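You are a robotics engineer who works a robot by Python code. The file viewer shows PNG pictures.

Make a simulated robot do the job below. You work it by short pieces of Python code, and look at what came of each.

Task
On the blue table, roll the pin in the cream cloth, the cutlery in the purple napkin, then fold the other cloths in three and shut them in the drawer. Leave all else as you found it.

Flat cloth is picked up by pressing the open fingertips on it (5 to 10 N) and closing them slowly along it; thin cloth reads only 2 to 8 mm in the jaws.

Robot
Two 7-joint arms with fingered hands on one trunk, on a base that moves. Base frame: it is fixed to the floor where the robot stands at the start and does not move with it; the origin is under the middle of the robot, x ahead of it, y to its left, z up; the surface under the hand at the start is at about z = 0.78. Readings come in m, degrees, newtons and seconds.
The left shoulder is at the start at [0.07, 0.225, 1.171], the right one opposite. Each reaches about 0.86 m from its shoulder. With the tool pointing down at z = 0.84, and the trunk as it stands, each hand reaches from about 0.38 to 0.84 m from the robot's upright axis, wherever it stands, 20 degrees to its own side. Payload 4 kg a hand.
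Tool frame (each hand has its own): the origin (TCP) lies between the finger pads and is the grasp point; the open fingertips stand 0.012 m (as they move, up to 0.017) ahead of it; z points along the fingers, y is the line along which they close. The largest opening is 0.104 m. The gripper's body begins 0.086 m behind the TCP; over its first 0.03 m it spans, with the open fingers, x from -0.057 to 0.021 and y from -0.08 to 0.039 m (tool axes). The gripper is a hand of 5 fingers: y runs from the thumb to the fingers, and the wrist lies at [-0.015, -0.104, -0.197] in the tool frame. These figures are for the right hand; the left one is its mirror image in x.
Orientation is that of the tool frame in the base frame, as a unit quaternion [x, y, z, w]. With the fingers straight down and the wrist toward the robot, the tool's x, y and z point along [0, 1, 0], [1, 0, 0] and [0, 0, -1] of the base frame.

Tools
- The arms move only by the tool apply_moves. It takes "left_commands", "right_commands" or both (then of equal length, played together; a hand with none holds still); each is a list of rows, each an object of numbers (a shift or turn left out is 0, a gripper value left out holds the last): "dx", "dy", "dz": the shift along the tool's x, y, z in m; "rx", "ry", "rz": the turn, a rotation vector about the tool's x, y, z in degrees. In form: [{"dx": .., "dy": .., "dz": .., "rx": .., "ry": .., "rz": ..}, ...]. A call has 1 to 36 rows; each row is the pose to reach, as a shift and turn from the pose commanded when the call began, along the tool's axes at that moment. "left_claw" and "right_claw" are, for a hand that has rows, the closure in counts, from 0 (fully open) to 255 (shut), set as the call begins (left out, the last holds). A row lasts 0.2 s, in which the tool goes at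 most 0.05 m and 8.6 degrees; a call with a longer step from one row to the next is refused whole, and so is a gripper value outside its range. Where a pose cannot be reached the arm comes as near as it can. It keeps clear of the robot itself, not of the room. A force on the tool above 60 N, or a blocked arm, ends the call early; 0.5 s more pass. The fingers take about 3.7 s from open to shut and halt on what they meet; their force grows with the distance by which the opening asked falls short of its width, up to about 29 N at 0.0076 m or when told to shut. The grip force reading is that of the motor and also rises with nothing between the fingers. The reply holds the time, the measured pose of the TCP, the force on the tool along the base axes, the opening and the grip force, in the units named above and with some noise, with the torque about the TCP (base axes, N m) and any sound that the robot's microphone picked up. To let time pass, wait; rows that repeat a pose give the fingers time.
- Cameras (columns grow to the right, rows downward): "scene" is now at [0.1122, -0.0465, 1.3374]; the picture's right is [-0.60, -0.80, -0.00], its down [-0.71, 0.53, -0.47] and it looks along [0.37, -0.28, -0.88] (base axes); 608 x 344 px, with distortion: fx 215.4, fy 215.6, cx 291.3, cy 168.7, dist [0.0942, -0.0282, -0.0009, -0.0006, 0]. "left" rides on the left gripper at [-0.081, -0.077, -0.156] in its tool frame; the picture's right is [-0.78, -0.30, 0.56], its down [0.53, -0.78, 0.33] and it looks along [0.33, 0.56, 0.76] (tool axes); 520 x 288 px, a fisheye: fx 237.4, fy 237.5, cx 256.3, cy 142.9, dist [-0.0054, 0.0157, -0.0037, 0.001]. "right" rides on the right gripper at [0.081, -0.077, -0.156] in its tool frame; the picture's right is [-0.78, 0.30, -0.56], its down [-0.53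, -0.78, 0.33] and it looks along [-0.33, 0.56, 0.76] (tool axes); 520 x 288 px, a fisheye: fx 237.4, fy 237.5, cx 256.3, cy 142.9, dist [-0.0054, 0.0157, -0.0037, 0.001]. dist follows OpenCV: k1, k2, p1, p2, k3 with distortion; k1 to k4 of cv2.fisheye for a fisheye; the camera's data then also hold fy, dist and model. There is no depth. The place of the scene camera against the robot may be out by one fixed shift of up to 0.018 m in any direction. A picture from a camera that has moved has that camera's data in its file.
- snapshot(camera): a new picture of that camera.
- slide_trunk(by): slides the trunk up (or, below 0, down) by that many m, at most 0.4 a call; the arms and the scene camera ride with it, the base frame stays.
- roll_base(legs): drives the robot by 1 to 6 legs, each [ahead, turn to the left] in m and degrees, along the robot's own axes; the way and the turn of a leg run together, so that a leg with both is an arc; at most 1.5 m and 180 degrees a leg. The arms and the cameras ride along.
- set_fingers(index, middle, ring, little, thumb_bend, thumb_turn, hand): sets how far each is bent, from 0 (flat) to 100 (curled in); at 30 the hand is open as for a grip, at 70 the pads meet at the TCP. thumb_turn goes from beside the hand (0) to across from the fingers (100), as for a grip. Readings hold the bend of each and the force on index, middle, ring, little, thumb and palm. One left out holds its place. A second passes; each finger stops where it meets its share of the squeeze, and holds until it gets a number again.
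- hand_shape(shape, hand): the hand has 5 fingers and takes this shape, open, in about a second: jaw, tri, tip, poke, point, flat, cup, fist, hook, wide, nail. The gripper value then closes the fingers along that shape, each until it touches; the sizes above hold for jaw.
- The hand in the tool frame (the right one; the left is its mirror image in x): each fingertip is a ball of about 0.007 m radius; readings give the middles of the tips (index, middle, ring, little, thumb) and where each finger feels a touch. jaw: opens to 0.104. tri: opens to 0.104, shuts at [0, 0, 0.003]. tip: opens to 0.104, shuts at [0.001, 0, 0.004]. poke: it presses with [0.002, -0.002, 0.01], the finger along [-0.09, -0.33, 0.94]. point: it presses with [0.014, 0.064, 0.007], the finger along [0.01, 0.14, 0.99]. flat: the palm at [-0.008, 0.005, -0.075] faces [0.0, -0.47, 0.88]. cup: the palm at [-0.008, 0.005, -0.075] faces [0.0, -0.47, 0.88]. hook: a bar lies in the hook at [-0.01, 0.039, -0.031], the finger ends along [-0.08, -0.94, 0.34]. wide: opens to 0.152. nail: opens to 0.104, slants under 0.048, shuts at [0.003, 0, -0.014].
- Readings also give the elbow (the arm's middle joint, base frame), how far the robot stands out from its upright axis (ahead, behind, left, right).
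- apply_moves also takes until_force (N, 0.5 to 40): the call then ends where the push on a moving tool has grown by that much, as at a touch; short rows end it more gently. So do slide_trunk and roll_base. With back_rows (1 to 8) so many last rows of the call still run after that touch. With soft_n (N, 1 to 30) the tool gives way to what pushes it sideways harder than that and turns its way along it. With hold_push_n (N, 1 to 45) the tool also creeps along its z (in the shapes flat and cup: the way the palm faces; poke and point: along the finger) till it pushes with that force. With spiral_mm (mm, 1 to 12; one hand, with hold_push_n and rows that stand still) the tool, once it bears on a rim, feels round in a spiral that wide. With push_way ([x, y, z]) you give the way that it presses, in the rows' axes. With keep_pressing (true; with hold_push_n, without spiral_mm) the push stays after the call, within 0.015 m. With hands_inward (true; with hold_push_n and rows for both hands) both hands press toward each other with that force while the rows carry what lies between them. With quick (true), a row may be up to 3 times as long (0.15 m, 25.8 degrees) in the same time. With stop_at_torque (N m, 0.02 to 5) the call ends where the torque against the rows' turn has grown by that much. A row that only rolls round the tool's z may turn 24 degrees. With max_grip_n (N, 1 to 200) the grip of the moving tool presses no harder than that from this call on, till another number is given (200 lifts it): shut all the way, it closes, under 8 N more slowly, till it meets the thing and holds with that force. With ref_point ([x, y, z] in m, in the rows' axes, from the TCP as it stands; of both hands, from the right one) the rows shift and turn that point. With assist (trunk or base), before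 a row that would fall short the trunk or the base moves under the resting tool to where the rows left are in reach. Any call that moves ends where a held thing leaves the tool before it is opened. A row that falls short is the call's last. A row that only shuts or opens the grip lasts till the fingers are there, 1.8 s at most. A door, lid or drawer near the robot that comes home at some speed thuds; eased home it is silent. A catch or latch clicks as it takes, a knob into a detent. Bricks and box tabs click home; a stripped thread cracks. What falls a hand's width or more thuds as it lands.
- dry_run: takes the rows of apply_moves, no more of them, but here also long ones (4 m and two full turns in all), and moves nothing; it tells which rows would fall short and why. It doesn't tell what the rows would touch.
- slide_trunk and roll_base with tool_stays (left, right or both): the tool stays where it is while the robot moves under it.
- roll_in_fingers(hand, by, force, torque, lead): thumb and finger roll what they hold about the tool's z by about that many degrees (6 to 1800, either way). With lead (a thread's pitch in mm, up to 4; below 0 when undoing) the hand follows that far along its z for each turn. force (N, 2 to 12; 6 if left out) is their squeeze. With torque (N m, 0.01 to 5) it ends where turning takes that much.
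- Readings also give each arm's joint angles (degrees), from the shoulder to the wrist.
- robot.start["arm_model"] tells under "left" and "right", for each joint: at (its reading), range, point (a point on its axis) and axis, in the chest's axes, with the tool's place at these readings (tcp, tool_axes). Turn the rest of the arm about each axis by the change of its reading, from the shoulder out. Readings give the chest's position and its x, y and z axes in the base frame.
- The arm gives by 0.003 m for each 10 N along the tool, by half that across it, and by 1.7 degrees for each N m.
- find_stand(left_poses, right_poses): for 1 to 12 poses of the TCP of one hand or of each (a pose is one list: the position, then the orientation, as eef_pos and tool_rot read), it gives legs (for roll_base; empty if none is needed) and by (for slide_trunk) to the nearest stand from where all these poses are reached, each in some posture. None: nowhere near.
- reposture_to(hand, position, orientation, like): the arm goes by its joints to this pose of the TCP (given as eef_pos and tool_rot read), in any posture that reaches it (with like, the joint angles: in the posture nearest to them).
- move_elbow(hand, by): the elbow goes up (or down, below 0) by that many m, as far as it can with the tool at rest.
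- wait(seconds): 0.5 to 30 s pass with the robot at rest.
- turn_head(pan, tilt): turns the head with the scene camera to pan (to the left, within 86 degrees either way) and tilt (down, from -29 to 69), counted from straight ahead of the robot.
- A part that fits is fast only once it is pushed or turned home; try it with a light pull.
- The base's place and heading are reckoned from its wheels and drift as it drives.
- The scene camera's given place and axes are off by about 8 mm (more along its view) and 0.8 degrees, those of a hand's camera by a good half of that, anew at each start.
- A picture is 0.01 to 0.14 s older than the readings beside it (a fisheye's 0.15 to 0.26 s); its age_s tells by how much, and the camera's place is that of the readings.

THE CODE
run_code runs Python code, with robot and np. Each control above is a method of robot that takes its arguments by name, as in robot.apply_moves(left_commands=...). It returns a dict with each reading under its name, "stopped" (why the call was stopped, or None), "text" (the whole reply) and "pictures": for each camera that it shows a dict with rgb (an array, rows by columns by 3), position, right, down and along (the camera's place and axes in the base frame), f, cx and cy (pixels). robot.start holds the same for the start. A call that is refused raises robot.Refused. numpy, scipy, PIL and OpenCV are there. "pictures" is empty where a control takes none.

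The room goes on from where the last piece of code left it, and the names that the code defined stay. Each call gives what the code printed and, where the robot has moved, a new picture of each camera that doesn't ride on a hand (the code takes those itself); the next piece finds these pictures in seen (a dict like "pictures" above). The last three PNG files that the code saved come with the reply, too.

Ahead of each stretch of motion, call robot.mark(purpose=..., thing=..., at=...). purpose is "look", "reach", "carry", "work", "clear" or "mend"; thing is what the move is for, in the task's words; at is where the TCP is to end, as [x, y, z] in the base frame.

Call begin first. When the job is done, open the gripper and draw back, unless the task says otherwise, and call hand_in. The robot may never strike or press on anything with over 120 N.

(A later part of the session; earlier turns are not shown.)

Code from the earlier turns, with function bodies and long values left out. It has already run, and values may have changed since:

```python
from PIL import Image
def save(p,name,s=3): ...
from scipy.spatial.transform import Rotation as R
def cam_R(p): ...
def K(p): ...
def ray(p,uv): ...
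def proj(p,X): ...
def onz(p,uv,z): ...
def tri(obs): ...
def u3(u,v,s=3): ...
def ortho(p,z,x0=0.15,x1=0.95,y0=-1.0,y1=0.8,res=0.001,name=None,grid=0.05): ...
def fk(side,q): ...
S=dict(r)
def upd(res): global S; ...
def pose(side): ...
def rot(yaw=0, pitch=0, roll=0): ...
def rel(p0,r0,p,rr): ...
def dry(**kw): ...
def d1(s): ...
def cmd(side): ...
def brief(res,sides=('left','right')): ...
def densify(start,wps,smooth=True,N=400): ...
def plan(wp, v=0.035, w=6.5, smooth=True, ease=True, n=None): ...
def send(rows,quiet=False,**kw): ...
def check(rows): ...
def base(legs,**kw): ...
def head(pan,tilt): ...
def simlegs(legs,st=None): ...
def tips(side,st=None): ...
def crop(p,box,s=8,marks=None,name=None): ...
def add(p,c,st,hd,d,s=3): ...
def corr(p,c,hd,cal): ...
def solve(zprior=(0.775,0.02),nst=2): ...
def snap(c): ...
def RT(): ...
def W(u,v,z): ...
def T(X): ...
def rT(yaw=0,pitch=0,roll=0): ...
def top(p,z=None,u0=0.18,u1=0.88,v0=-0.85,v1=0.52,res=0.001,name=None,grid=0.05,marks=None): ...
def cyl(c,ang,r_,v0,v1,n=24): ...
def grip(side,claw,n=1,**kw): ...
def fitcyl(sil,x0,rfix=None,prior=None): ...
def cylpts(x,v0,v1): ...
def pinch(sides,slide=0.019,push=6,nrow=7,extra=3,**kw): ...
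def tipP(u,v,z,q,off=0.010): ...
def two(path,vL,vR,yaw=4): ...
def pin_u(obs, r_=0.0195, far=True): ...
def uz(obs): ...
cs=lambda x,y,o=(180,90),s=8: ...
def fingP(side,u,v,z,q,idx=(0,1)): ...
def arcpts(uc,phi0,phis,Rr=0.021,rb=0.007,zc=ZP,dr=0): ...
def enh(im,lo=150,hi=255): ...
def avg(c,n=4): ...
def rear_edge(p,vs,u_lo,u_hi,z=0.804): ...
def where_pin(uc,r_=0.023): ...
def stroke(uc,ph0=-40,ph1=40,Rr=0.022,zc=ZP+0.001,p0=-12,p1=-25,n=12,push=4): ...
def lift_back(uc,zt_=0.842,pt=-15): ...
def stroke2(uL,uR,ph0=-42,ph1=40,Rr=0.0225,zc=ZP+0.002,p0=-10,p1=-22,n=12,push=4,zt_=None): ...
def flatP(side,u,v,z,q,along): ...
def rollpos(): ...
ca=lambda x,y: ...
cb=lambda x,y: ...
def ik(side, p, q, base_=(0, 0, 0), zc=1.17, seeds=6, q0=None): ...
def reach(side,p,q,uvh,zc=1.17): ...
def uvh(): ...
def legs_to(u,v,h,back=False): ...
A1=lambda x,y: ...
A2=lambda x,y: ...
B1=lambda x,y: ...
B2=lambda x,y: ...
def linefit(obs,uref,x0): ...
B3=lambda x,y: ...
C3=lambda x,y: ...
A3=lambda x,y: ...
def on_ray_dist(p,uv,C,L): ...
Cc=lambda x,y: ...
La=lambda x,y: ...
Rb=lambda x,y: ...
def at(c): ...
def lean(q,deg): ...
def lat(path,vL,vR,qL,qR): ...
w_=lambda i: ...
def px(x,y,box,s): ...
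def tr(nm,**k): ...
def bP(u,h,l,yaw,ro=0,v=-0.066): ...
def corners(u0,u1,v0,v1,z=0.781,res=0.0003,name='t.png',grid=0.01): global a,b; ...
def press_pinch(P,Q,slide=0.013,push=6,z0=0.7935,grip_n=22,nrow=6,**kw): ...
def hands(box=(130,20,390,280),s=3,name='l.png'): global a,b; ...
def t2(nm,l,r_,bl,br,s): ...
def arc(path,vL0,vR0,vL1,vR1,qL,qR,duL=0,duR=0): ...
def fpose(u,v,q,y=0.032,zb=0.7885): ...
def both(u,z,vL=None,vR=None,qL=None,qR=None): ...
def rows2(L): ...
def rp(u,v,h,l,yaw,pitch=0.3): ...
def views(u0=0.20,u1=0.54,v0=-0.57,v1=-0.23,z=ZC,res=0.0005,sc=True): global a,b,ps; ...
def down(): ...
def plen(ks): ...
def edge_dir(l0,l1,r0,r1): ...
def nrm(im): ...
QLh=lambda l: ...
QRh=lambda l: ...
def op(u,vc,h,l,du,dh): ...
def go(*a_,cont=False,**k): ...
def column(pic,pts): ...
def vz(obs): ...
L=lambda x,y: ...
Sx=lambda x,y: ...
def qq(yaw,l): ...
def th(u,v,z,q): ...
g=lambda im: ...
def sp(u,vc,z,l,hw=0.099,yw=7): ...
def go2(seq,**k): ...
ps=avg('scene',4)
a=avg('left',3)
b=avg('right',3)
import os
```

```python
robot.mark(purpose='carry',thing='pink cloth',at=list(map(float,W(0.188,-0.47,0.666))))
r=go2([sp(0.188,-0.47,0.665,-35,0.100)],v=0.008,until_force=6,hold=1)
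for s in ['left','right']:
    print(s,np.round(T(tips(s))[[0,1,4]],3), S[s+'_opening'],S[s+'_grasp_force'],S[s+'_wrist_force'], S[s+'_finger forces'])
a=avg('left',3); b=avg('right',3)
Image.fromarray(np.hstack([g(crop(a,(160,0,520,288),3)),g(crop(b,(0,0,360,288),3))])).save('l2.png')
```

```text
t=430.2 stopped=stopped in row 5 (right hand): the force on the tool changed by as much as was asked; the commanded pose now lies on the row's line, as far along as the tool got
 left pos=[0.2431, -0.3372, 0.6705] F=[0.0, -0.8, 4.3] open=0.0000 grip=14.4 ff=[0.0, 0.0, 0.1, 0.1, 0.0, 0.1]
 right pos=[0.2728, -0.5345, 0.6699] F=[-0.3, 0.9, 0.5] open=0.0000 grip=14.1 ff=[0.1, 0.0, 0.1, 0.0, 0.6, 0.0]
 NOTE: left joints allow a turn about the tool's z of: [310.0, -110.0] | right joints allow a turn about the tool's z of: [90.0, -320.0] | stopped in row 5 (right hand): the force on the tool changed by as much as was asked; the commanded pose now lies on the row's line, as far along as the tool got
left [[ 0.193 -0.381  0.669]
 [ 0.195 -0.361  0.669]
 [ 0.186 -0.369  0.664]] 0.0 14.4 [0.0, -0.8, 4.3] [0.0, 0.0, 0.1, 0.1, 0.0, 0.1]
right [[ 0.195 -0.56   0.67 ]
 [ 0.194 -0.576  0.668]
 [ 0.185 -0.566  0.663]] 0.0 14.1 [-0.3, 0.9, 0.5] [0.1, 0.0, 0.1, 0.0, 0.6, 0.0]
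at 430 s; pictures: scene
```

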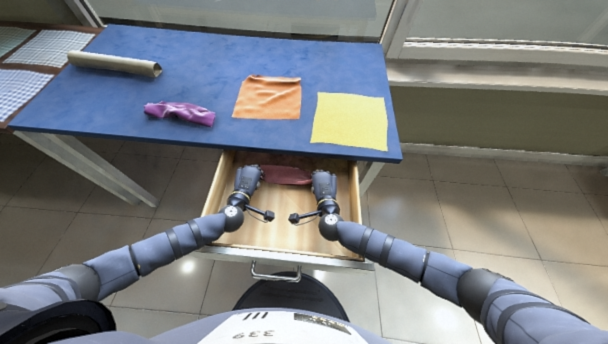

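View /workdir/runs/start0/l2.png

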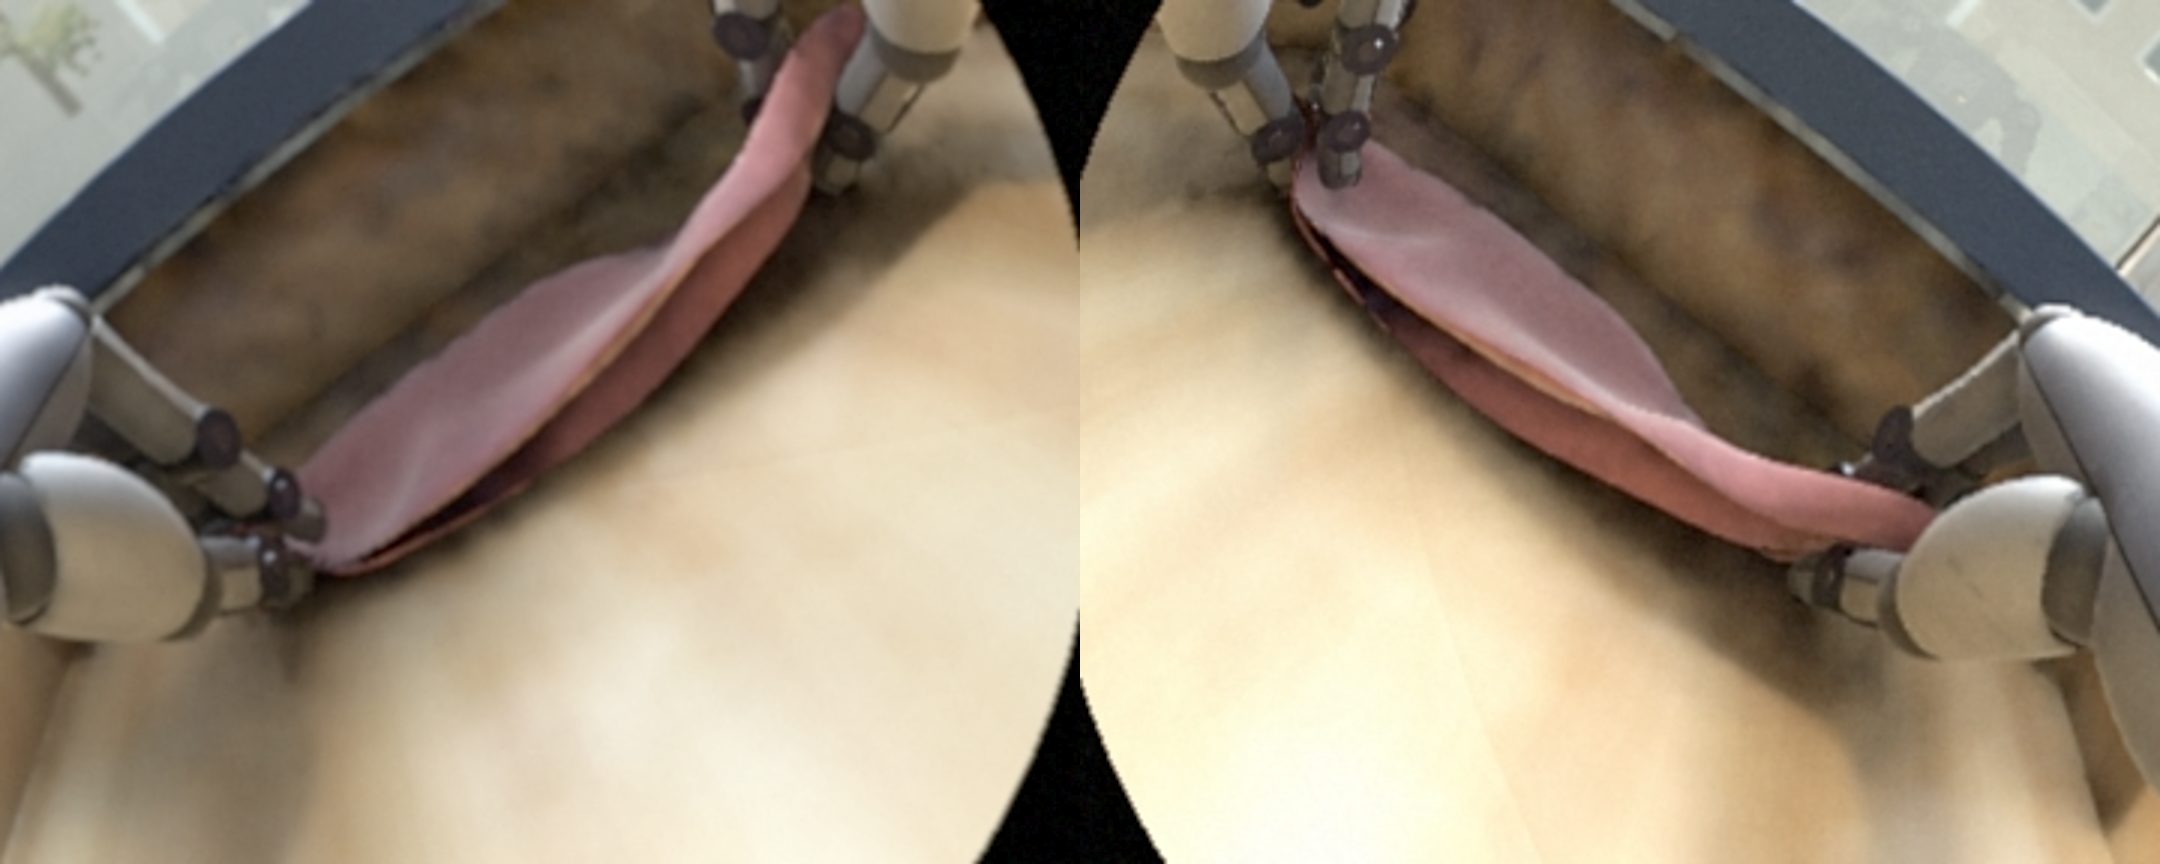

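```python
ZF=0.655
robot.mark(purpose='clear',thing='pink cloth',at=list(map(float,W(0.14,-0.47,0.685))))
r=go2([sp(0.190,-0.47,0.676,-35,0.100),sp(0.187,-0.47,0.680,-35,0.100)],n=5,left_claw=178,right_claw=178,cont=True,ease=False)
r=go2([sp(0.165,-0.47,0.681,-35,0.101),sp(0.140,-0.47,0.686,-35,0.102)],v=0.012,cont=True)
for s in ['left','right']:
    print(s,np.round(T(tips(s))[[0,1,4]],3), S[s+'_opening'],S[s+'_grasp_force'],S[s+'_wrist_force'], S[s+'_finger forces'])
a=avg('left',3); b=avg('right',3)
Image.fromarray(np.hstack([g(crop(a,(160,0,520,288),3)),g(crop(b,(0,0,360,288),3))])).save('l3.png')
```

```text
t=431.5 stopped=None
 left pos=[0.2418, -0.3378, 0.6811] F=[-0.2, 1.6, 0.9] open=0.0322 grip=0.1 ff=[0.0, 0.1, 0.0, 0.1, 0.0, 0.0]
 right pos=[0.2715, -0.5351, 0.6791] F=[0.5, 0.8, -3.3] open=0.0351 grip=0.0 ff=[0.0, 0.1, 0.0, 0.1, 0.0, 0.0]
 NOTE: left joints allow a turn about the tool's z of: [310.0, -110.0] | right joints allow a turn about the tool's z of: [90.0, -320.0]
t=433.2 stopped=None
 left pos=[0.1943, -0.342, 0.6867] F=[0.2, 0.4, 2.0] open=0.0322 grip=0.0 ff=[0.0, 0.0, 0.1, 0.0, 0.0, 0.0]
 right pos=[0.2255, -0.5448, 0.6858] F=[0.4, 1.7, -1.9] open=0.0347 grip=0.1 ff=[0.0, 0.1, 0.1, 0.0, 0.0, 0.0]
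 NOTE: left joints allow a turn about the tool's z of: [120.0, -120.0] | right joints allow a turn about the tool's z of: [100.0, -120.0]
left [[ 0.16  -0.38   0.696]
 [ 0.162 -0.361  0.697]
 [ 0.123 -0.365  0.67 ]] 0.0322 0.0 [0.2, 0.4, 2.0] [0.0, 0.0, 0.1, 0.0, 0.0, 0.0]
right [[ 0.161 -0.562  0.696]
 [ 0.163 -0.578  0.696]
 [ 0.122 -0.574  0.67 ]] 0.0347 0.1 [0.4, 1.7, -1.9] [0.0, 0.1, 0.1, 0.0, 0.0, 0.0]
at 433 s; pictures: scene
```

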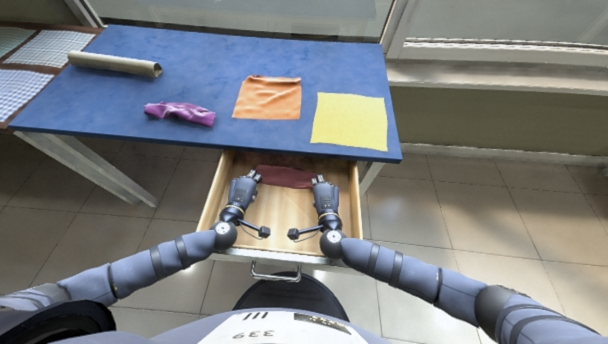

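View /workdir/runs/start0/l3.png

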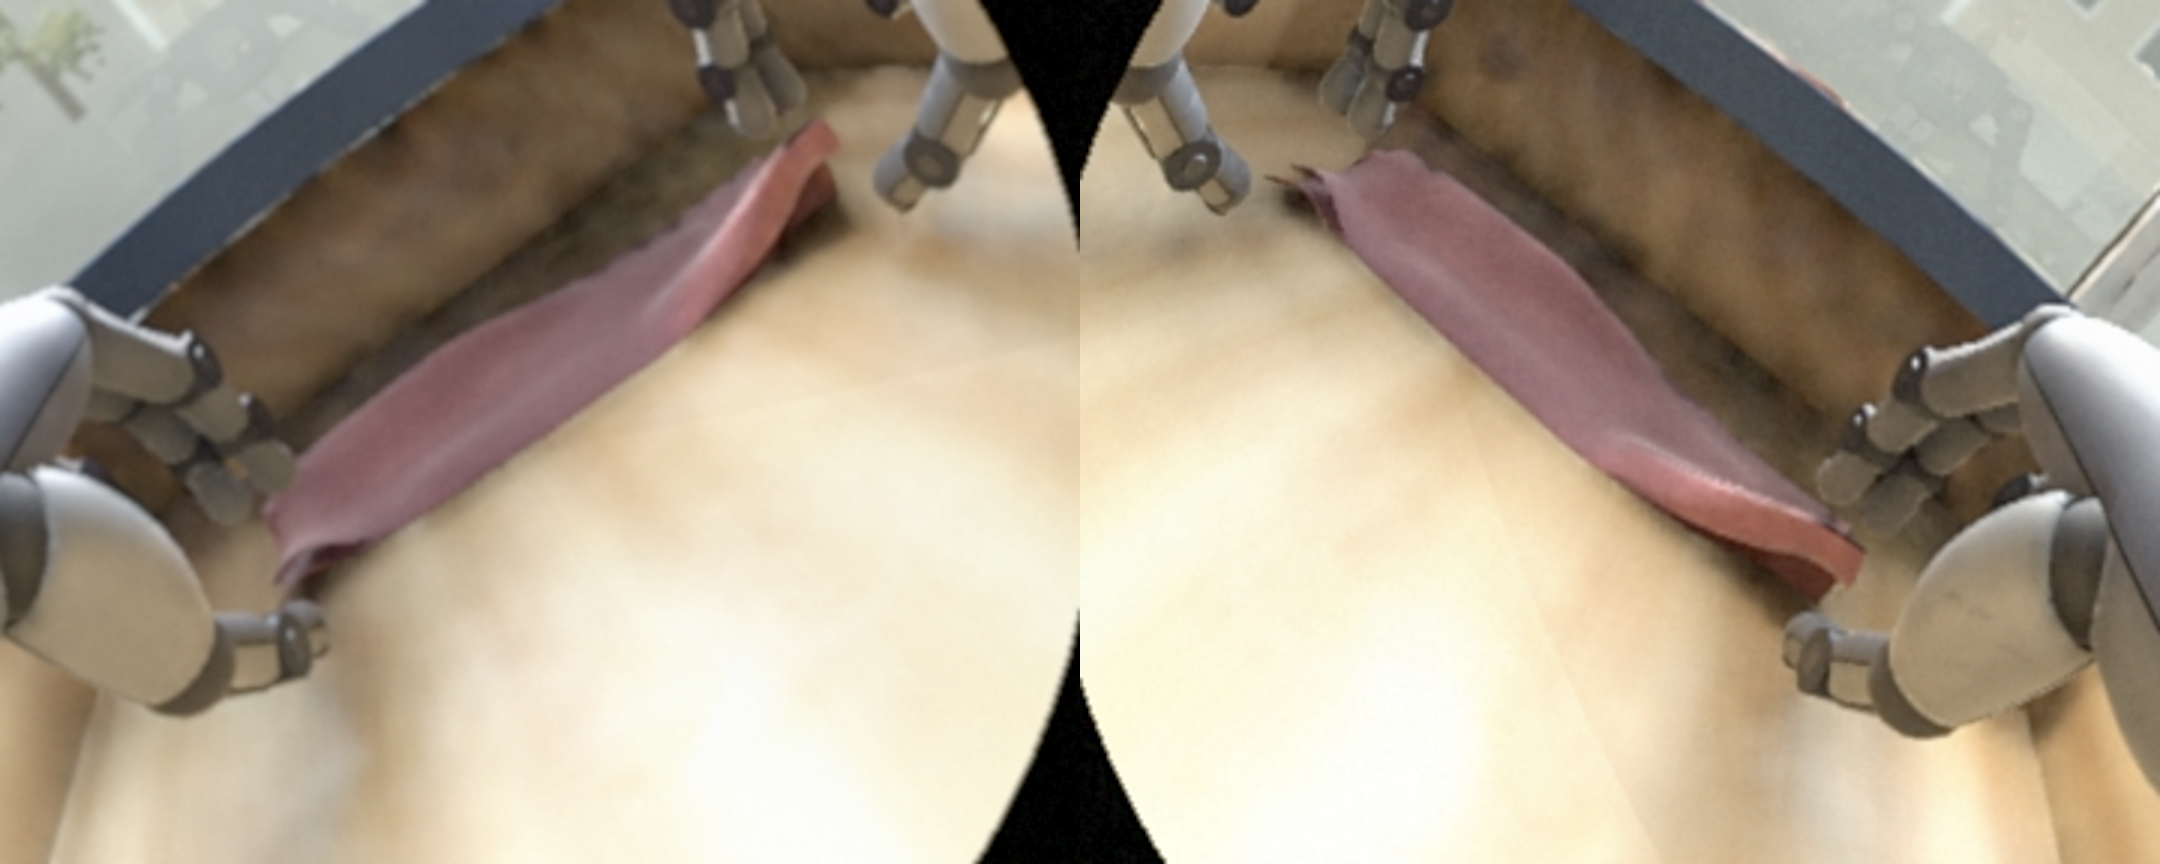

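```python
views(0.08,0.34,-0.66,-0.28,z=ZF+0.008)
```

```text
at 433 s; pictures: t.png, s.png, l.png
```

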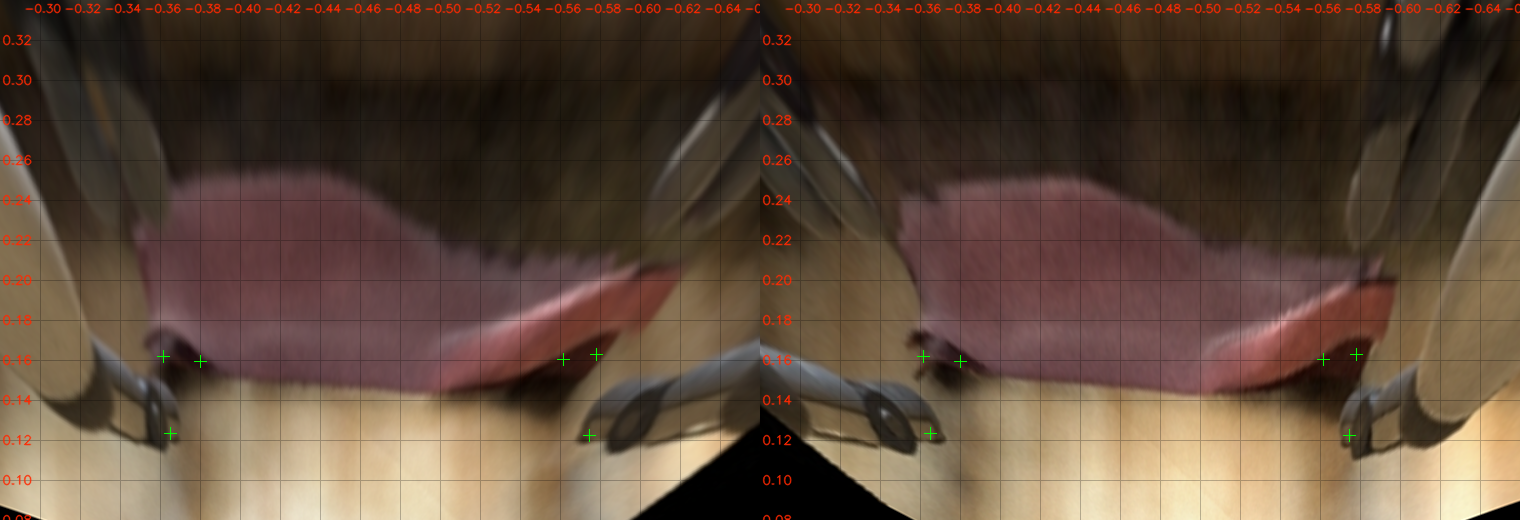

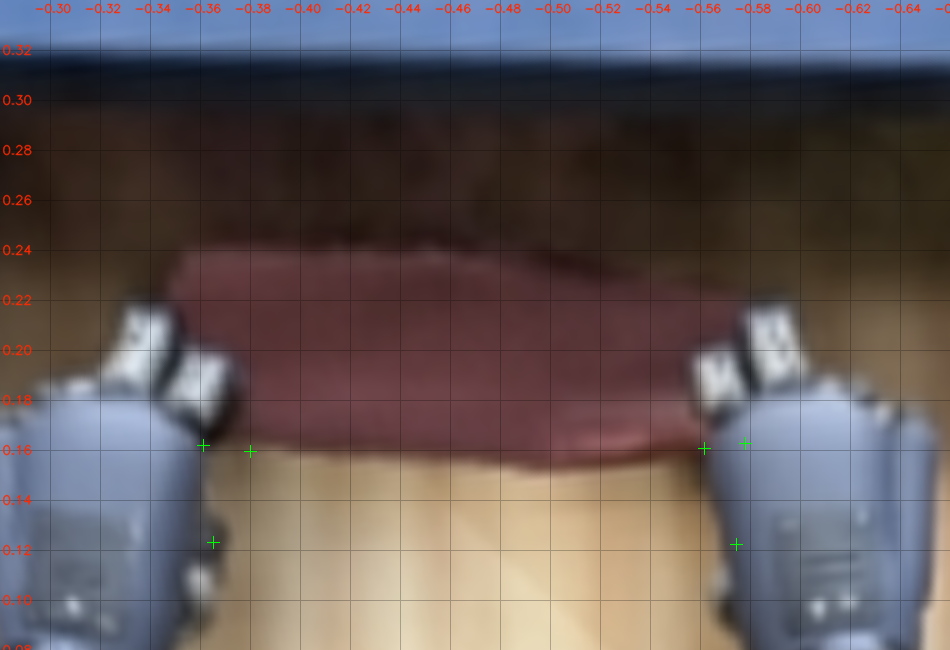

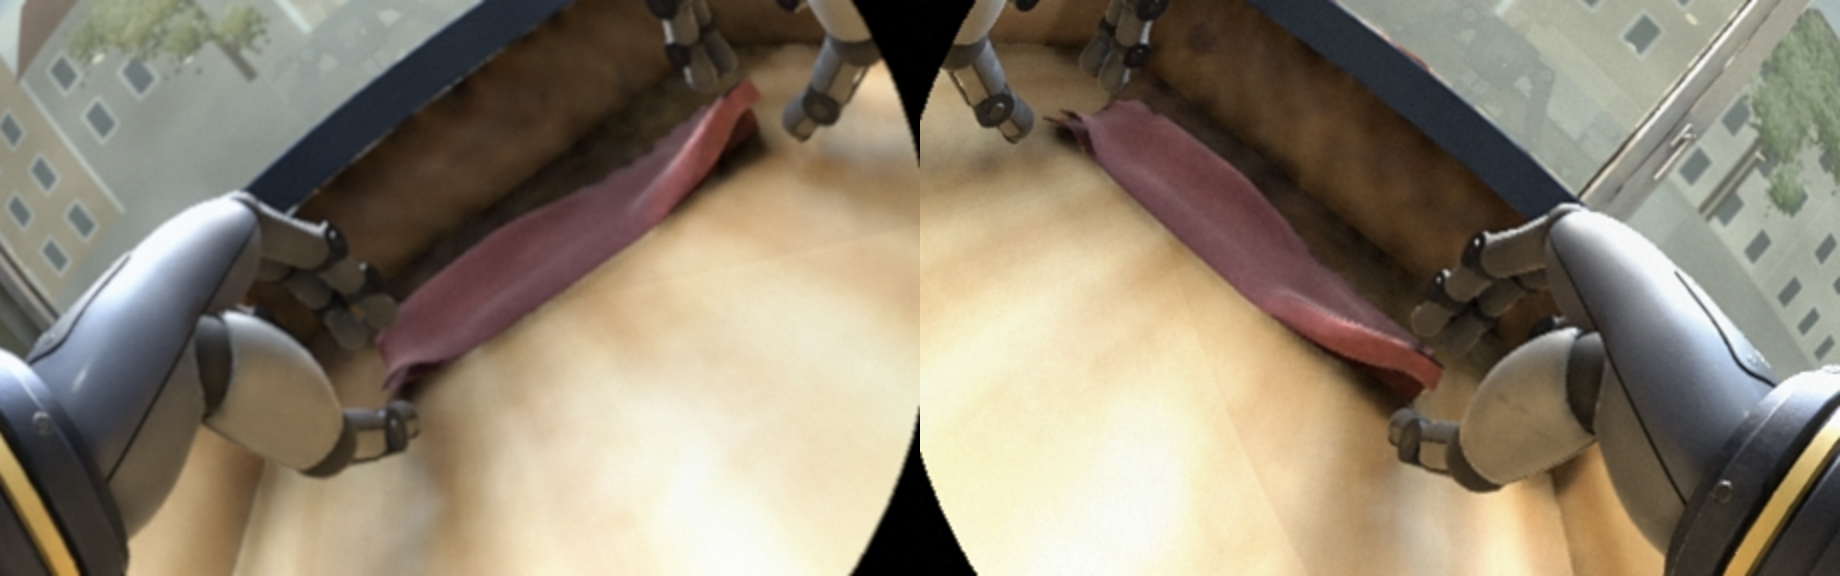

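```python
pl,pr=a,b
BL=(380,10,470,100); SL=10; BR=(170,140,290,230); SR=10
Image.fromarray(np.hstack([g(crop(pl,BL,SL)),g(crop(pr,BR,SR))])).save('z.png')
BS=(240,150,340,210);SS=10
Image.fromarray(g(crop(ps,BS,SS))).save('zs.png')
```

```text
at 433 s; pictures: zs.png
```

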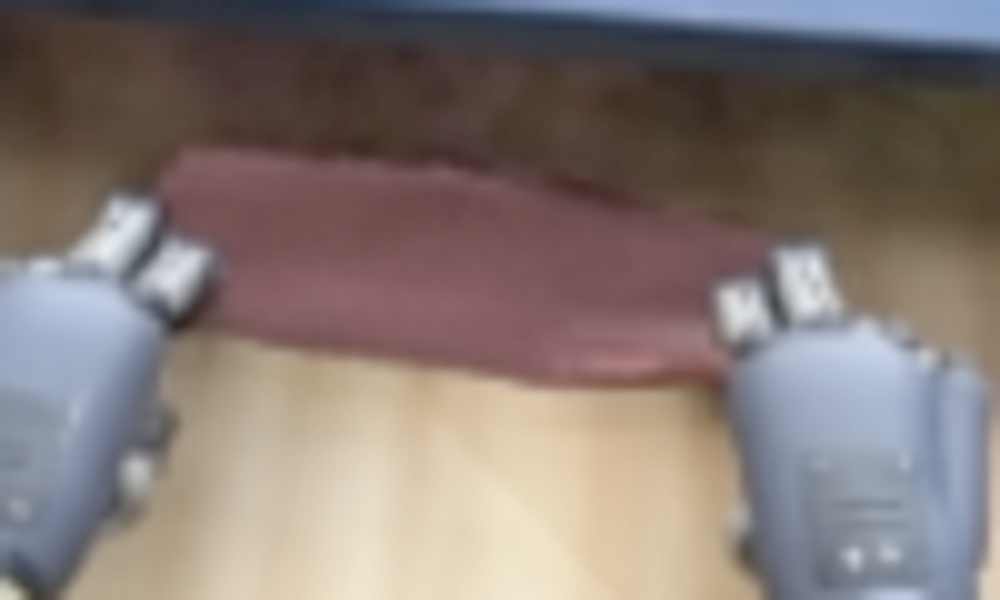

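View /workdir/runs/start0/z.png

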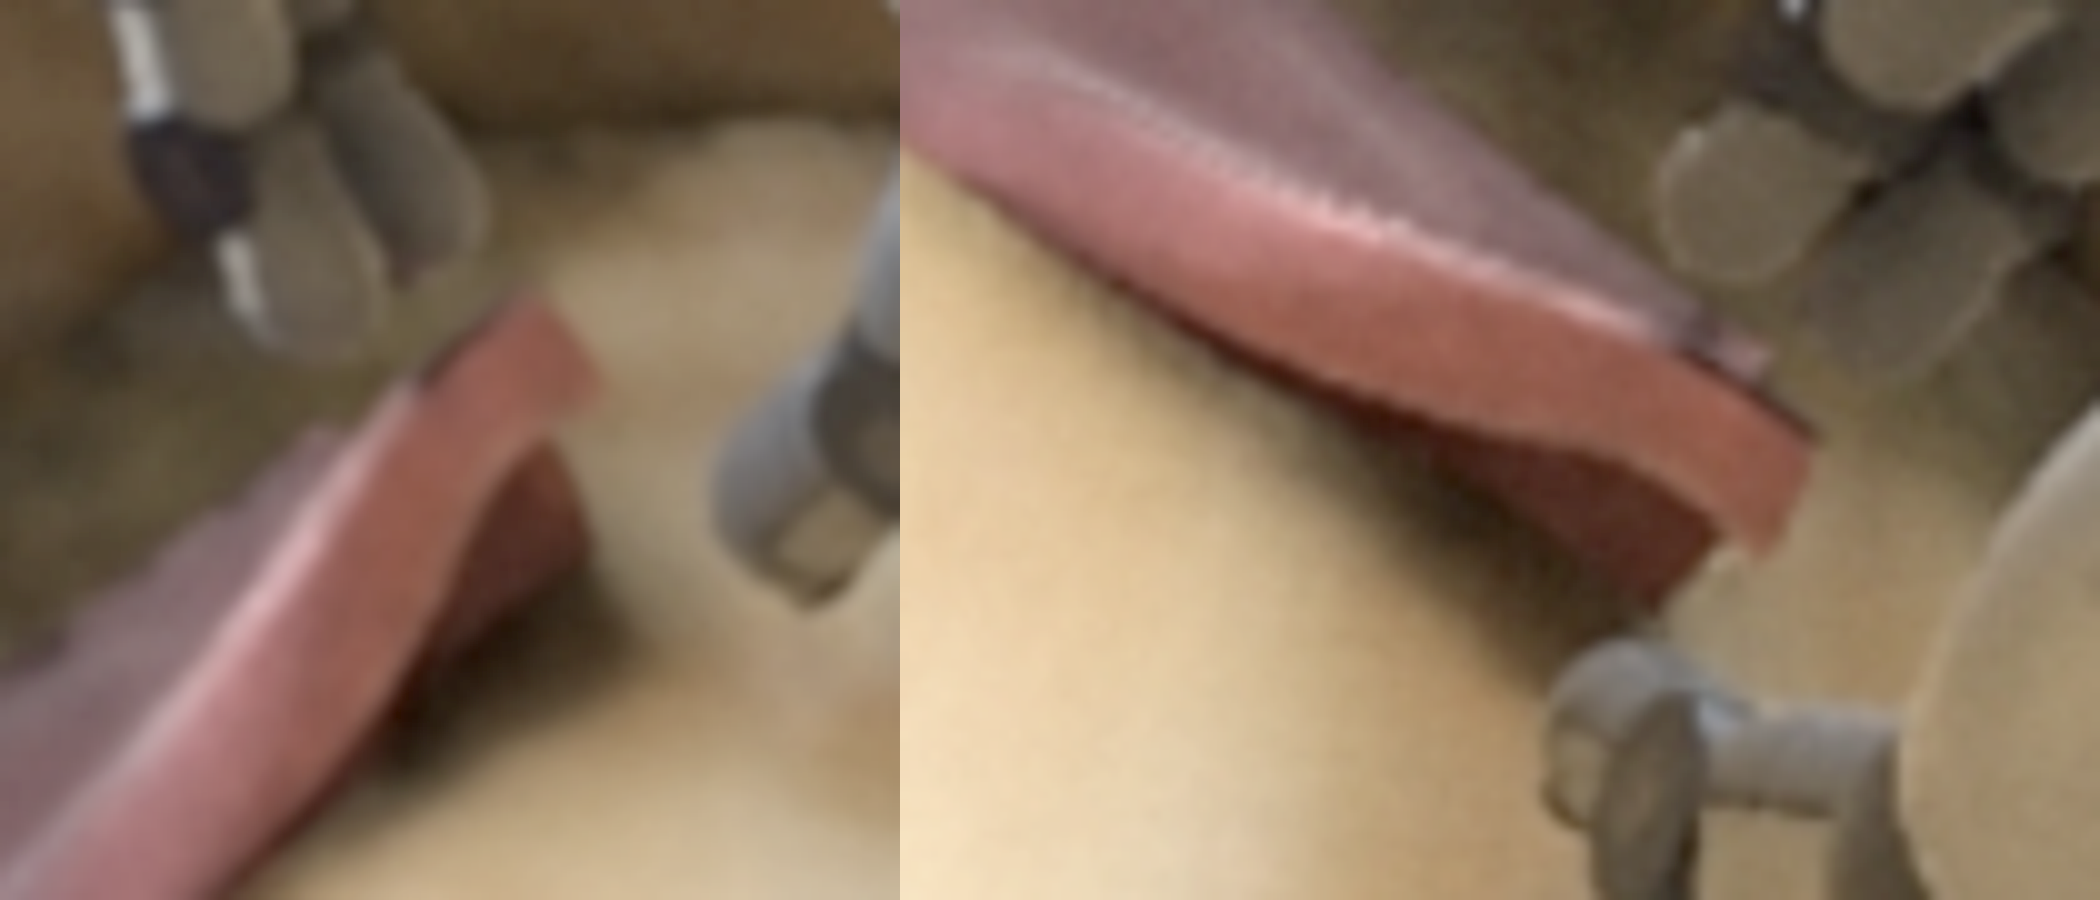

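```python
tr('lip top',l=(535,290),r=(1820-900,440))
tr('lip low',l=(605,385),r=(1765-900,555))
tr('bottom hem corner',l=(590,545),r=(1655-900,605))
tr('index tip',l=(310,290),r=(1745-900,195))
tr('thumb',l=(790,500),r=(1620-900,730))
print(np.round(T(tips('right')),3))
```

```text
lip top [ 0.1542 -0.5801  0.6853] [0.0003 0.0003]
lip low [ 0.1545 -0.5842  0.6727] [0.0005 0.0005]
bottom hem corner [ 0.1692 -0.586   0.6524] [0.0003 0.0003]
index tip [ 0.1667 -0.5636  0.6943] [0.0002 0.0002]
thumb [ 0.1219 -0.5724  0.6704] [0.0005 0.0005]
[[ 0.161 -0.562  0.696]
 [ 0.163 -0.578  0.696]
 [ 0.107 -0.602  0.727]
 [ 0.104 -0.613  0.733]
 [ 0.122 -0.574  0.67 ]]
at 433 s; pictures: none, as the robot has not moved
```

```python
def ft(side,u,v,z,q,idx=(0,1)):
    # pose that puts the middle of index and middle tips at (u,v,z) with the present opening
    p,r_=pose(side); loc=r_.inv().apply(np.mean([tips(side)[i] for i in idx],axis=0)-p)
    return (W(u,v,z)-q.apply(loc),q)
L=[ft('left',0.170,-0.372,0.704,qq(-4,-15)),ft('left',0.174,-0.373,0.696,qq(-2,4)),ft('left',0.171,-0.373,0.672,qq(-2,5))]
Rr=[ft('right',0.168,-0.568,0.706,qq(4,-15)),ft('right',0.171,-0.567,0.698,qq(2,4)),ft('right',0.163,-0.567,0.672,qq(2,5))]
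robot.mark(purpose='work',thing='pink cloth',at=list(map(float,Rr[-1][0])))
r=go(left=L,right=Rr,v=0.012,w=7)
r=send({'left':[L[-1]]*4,'right':[Rr[-1]]*4},hold_push_n=4)
for s in ['left','right']:
    print(s,np.round(T(tips(s))[[0,1,4]],3), S[s+'_wrist_force'], S[s+'_finger forces'])
a=avg('left',3); b=avg('right',3)
Image.fromarray(np.hstack([g(crop(a,(160,0,520,288),3)),g(crop(b,(0,0,360,288),3))])).save('l.png')
```

```text
t=435.7 stopped=None
 left pos=[0.2036, -0.3445, 0.6784] F=[-1.0, 0.2, -0.3] open=0.0322 grip=0.1 ff=[0.1, 0.0, 0.1, 0.1, 0.0, 0.0]
 right pos=[0.2251, -0.5408, 0.6772] F=[1.0, -1.7, 1.0] open=0.0346 grip=0.0 ff=[0.0, 0.1, 0.0, 0.0, 0.0, 0.0]
 NOTE: left joints allow a turn about the tool's z of: [210.0, -90.0] | right joints allow a turn about the tool's z of: [80.0, -210.0]
t=436.9 stopped=None
 left pos=[0.2032, -0.3448, 0.6712] F=[-1.7, 0.1, 0.5] open=0.0322 grip=0.1 ff=[0.0, 0.0, 0.1, 0.0, 0.0, 0.0]
 right pos=[0.2248, -0.5407, 0.674] F=[1.0, -1.5, 1.2] open=0.0346 grip=0.0 ff=[0.0, 0.0, 0.0, 0.0, 0.0, 0.0]
 NOTE: left joints allow a turn about the tool's z of: [210.0, -90.0] | right joints allow a turn about the tool's z of: [80.0, -210.0]
left [[ 0.17  -0.382  0.665]
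 [ 0.171 -0.364  0.666]
 [ 0.125 -0.37   0.669]] [-1.7, 0.1, 0.5] [0.0, 0.0, 0.1, 0.0, 0.0, 0.0]
right [[ 0.163 -0.559  0.668]
 [ 0.164 -0.576  0.668]
 [ 0.116 -0.569  0.674]] [1.0, -1.5, 1.2] [0.0, 0.0, 0.0, 0.0, 0.0, 0.0]
at 437 s; pictures: scene
```

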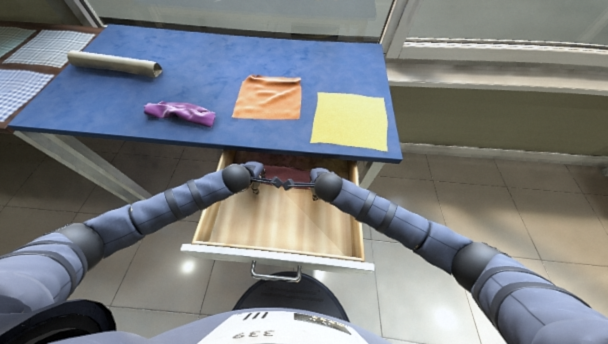

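View /workdir/runs/start0/l.png

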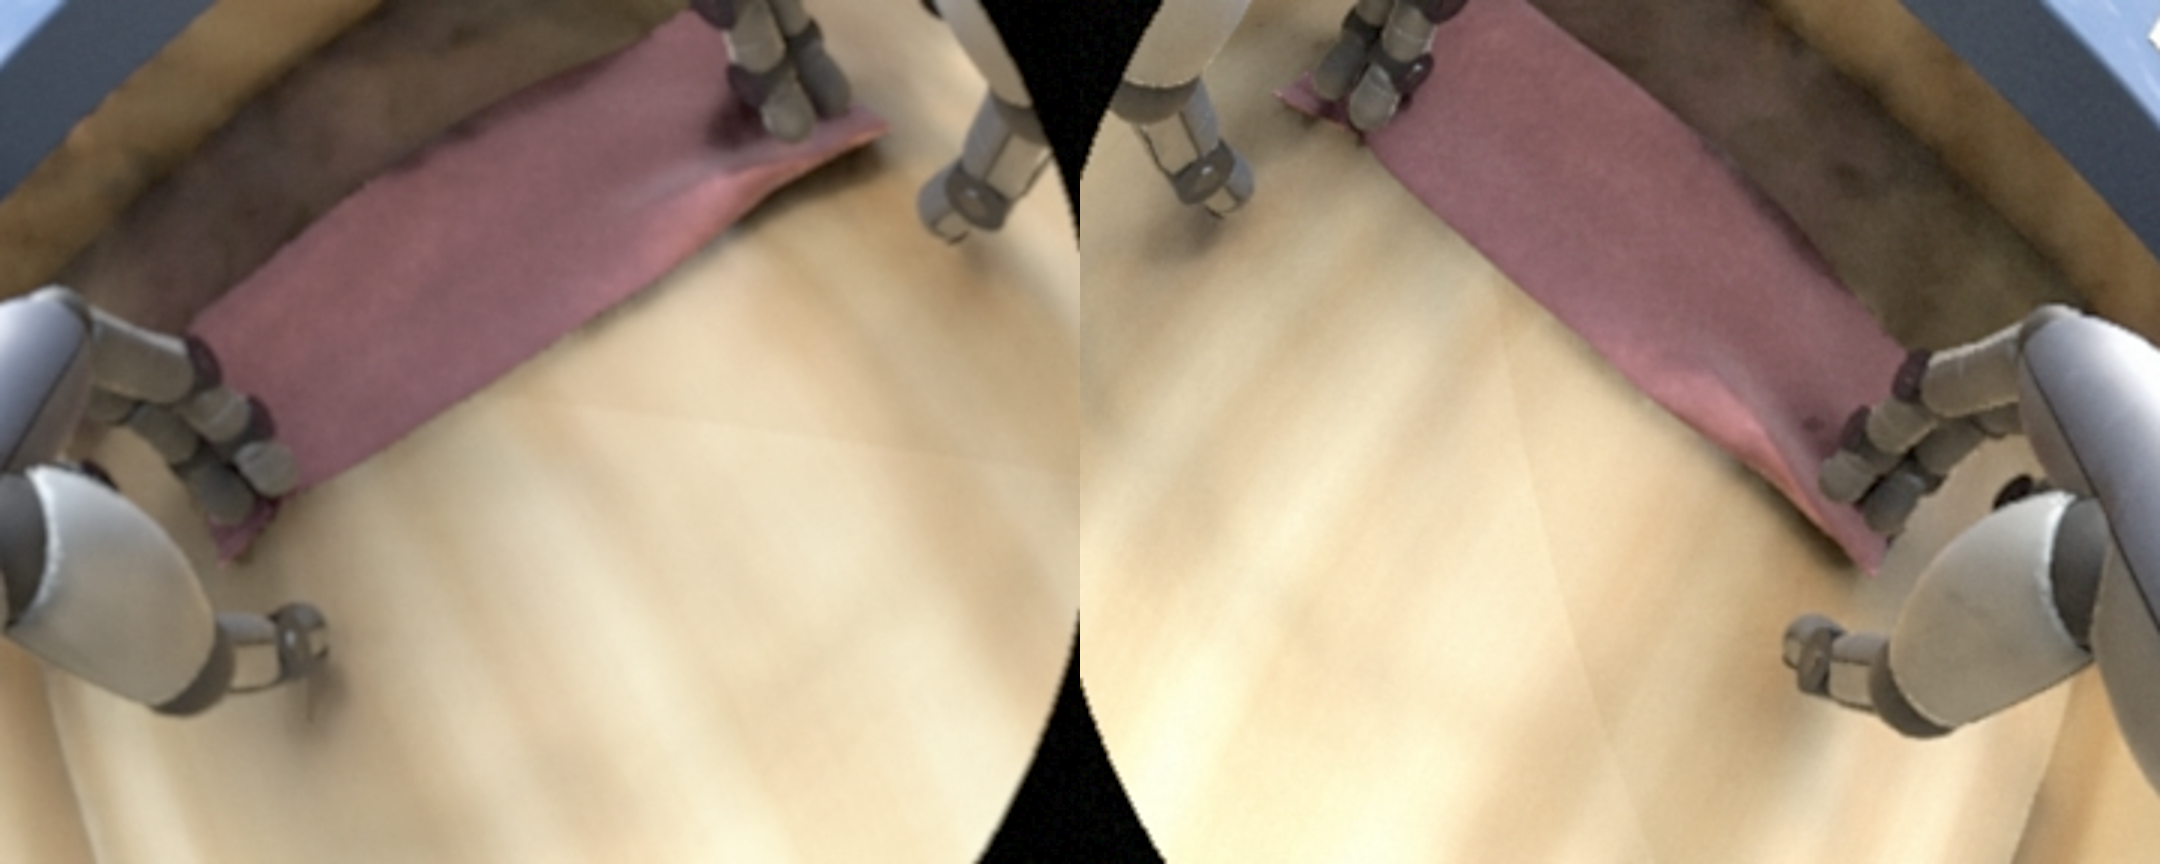

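```python
rows={}
for s in ['left','right']:
    p,q=cmd(s); dz=0.003 if s=='left' else 0.005
    rows[s]=[(p+np.array([0,0,-dz])*min(1,(i+1)/2),q) for i in range(5)]
r=send(rows,hold_push_n=5)
for s in ['left','right']:
    print(s,np.round(T(tips(s))[[0,1,4]],4), S[s+'_wrist_force'], S[s+'_finger forces'])
ps=avg('scene',6)
top(ps,z=0.783,u0=0.20,u1=0.66,v0=-0.86,v1=-0.2,res=0.0005,name='s.png',grid=0.02)
```

```text
t=438.4 stopped=None
 left pos=[0.2042, -0.3452, 0.6677] F=[-1.4, -0.2, 4.8] open=0.0304 grip=0.0 ff=[0.0, 0.0, 0.0, 0.1, 0.0, 0.0]
 right pos=[0.2252, -0.5404, 0.6685] F=[1.3, -2.6, 4.4] open=0.0329 grip=0.1 ff=[0.1, 0.0, 0.0, 0.0, 0.0, 0.1]
 NOTE: left joints allow a turn about the tool's z of: [210.0, -100.0] | right joints allow a turn about the tool's z of: [90.0, -200.0]
left [[ 0.1719 -0.3809  0.6627]
 [ 0.1722 -0.3644  0.6623]
 [ 0.1255 -0.371   0.6655]] [-1.4, -0.2, 4.8] [0.0, 0.0, 0.0, 0.1, 0.0, 0.0]
right [[ 0.1622 -0.558   0.6626]
 [ 0.164  -0.5756  0.6622]
 [ 0.1168 -0.5686  0.668 ]] [1.3, -2.6, 4.4] [0.1, 0.0, 0.0, 0.0, 0.0, 0.1]
at 438 s; pictures: scene, s.png
```

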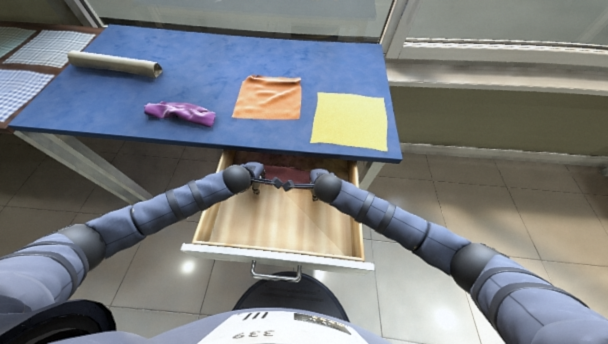

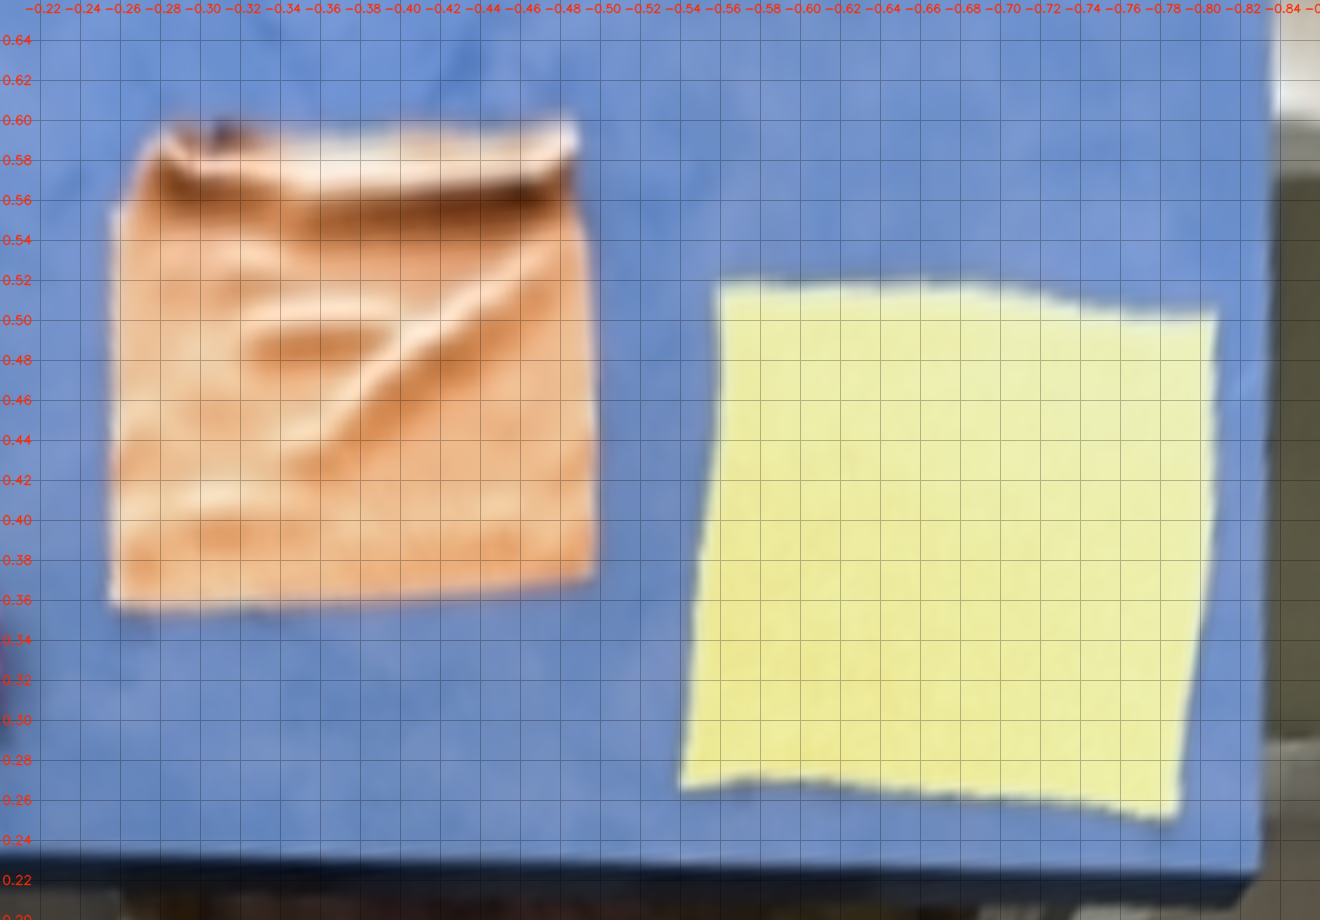

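```python
ZF=0.652
def shifted(pq,du,dh=0,dz=0,dv=0):
    # pose as it would look from the present stance if the robot moved du ahead, turned dh, trunk by dz
    p,q=pq; c=uvh(); C0=W(c[0],c[1],0); C1=W(c[0]+du,c[1]+dv,dz); Rz=R.from_euler('z',-dh,degrees=True)
    return (C0+Rz.apply(p-C1),Rz*q)
def dr(seq,du=0,dh=0,dz=0,dv=0):
    a_={}
    for i,s in enumerate(['left','right']):
        p0,r0=cmd(s); a_[s+'_commands']=[rel(p0,r0,*shifted(x[i],du,dh,dz,dv)) for x in seq]
    t=robot.dry_run(**a_)['text']; return t
up=sp(0.14,-0.47,0.86,0,0.105,3)
ypin=((W(0.441,-0.577,0.7935),rT(-3.7,0.3)),(W(0.425,-0.786,0.7935),rT(-3.7,0.3)))
ysand=(th(0.226,-0.565,0.73,qq(-7,-50)),th(0.226,-0.76,0.73,qq(7,-50)))
for du,dh in [(0.05,0),(0.07,0),(0.09,0)]:
    print(du,dh,dr([up,ypin],du,dh)[:600]); print()
```

```text
0.05 0 every row is in reach
left fingertips at the last pose, as now bent (base frame): [[0.496, -0.517, 0.785], [0.495, -0.5, 0.785], [0.465, -0.486, 0.845], [0.463, -0.474, 0.851], [0.45, -0.513, 0.786]]
right fingertips at the last pose, as now bent (base frame): [[0.51, -0.71, 0.789], [0.513, -0.728, 0.789], [0.484, -0.746, 0.848], [0.484, -0.757, 0.855], [0.465, -0.723, 0.789]]

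0.07 0 every row is in reach
left fingertips at the last pose, as now bent (base frame): [[0.476, -0.52, 0.785], [0.475, -0.503, 0.785], [0.445, -0.489, 0.845], [0.443, -0.477, 0.851], [0.43, -0.516, 0.786]]
right fingertips at the last pose, as now bent (base frame): [[0.491, -0.713, 0.789], [0.493, -0.731, 0.789], [0.464, -0.749, 0.848], [0.464, -0.76, 0.855], [0.446, -0.726, 0.789]]

0.09 0 every row is in reach
left fingertips at the last pose, as now bent (base frame): [[0.457, -0.523, 0.785], [0.455, -0.506, 0.785], [0.425, -0.492, 0.845], [0.423, -0.48, 0.851], [0.41, -0.519, 0.786]]
right fingertips at the last pose, as now bent (base frame): [[0.471, -0.716, 0.789], [0.473, -0.734, 0.789], [0.445, -0.752, 0.848], [0.445, -0.763, 0.855], [0.426, -0.729, 0.79]]
at 438 s; pictures: scene
```

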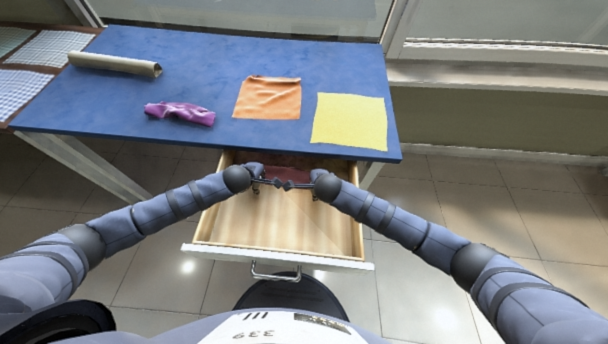

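```python
def drs(name,seq,**k):
    t=dr(seq,**k); print(name,k,'->',' | '.join(l for l in t.split('\n') if 'fingertips' not in l)[:700])
for du in [0,0.03,0.05]:
    drs('ypin',[up,ypin],du=du)
    drs('ysand',[up,sp(0.2,-0.66,0.85,-40),ysand,(th(0.2,-0.565,0.73,qq(-7,-50)),th(0.2,-0.76,0.73,qq(7,-50)))],du=du)
    for l in [15,25,35]:
        drs('front%d'%l,[up,sp(0.02,-0.47,0.76,l,yw=4),sp(0.02,-0.47,0.667,l,yw=4)],du=du)
    drs('mid',[up,sp(0.10,-0.47,0.76,-22),sp(0.085,-0.47,0.667,-22),sp(0.05,-0.47,0.68,-15)],du=du)
    print()
```

```text
ypin {'du': 0} -> left hand would fall short: row 2 (row 2: the arm is stretched; short by 0.037 m and 0.0 degrees; no clear posture reaches the last pose from here; it does with the base 0.1 m ahead and 0.0 to the left; with assist the robot looks for a place from which the rows are in reach)
ysand {'du': 0} -> every row is in reach
front15 {'du': 0} -> every row is in reach
front25 {'du': 0} -> every row is in reach
front35 {'du': 0} -> every row is in reach
mid {'du': 0} -> every row is in reach

ypin {'du': 0.03} -> left hand would fall short: row 2 (row 2: the arm is stretched; short by 0.011 m and 0.0 degrees; the last pose is in reach with the trunk moved by -0.05 m; with assist the robot looks for a place from which the rows are in reach)
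ysand {'du': 0.03} -> every row is in reach
front15 {'du': 0.03} -> every row is in reach
front25 {'du': 0.03} -> every row is in reach
front35 {'du': 0.03} -> every row is in reach
mid {'du': 0.03} -> every row is in reach

ypin {'du': 0.05} -> every row is in reach
ysand {'du': 0.05} -> every row is in reach
front15 {'du': 0.05} -> every row is in reach
front25 {'du': 0.05} -> every row is in reach
front35 {'du': 0.05} -> every row is in reach
mid {'du': 0.05} -> every row is in reach
at 438 s; pictures: scene
```

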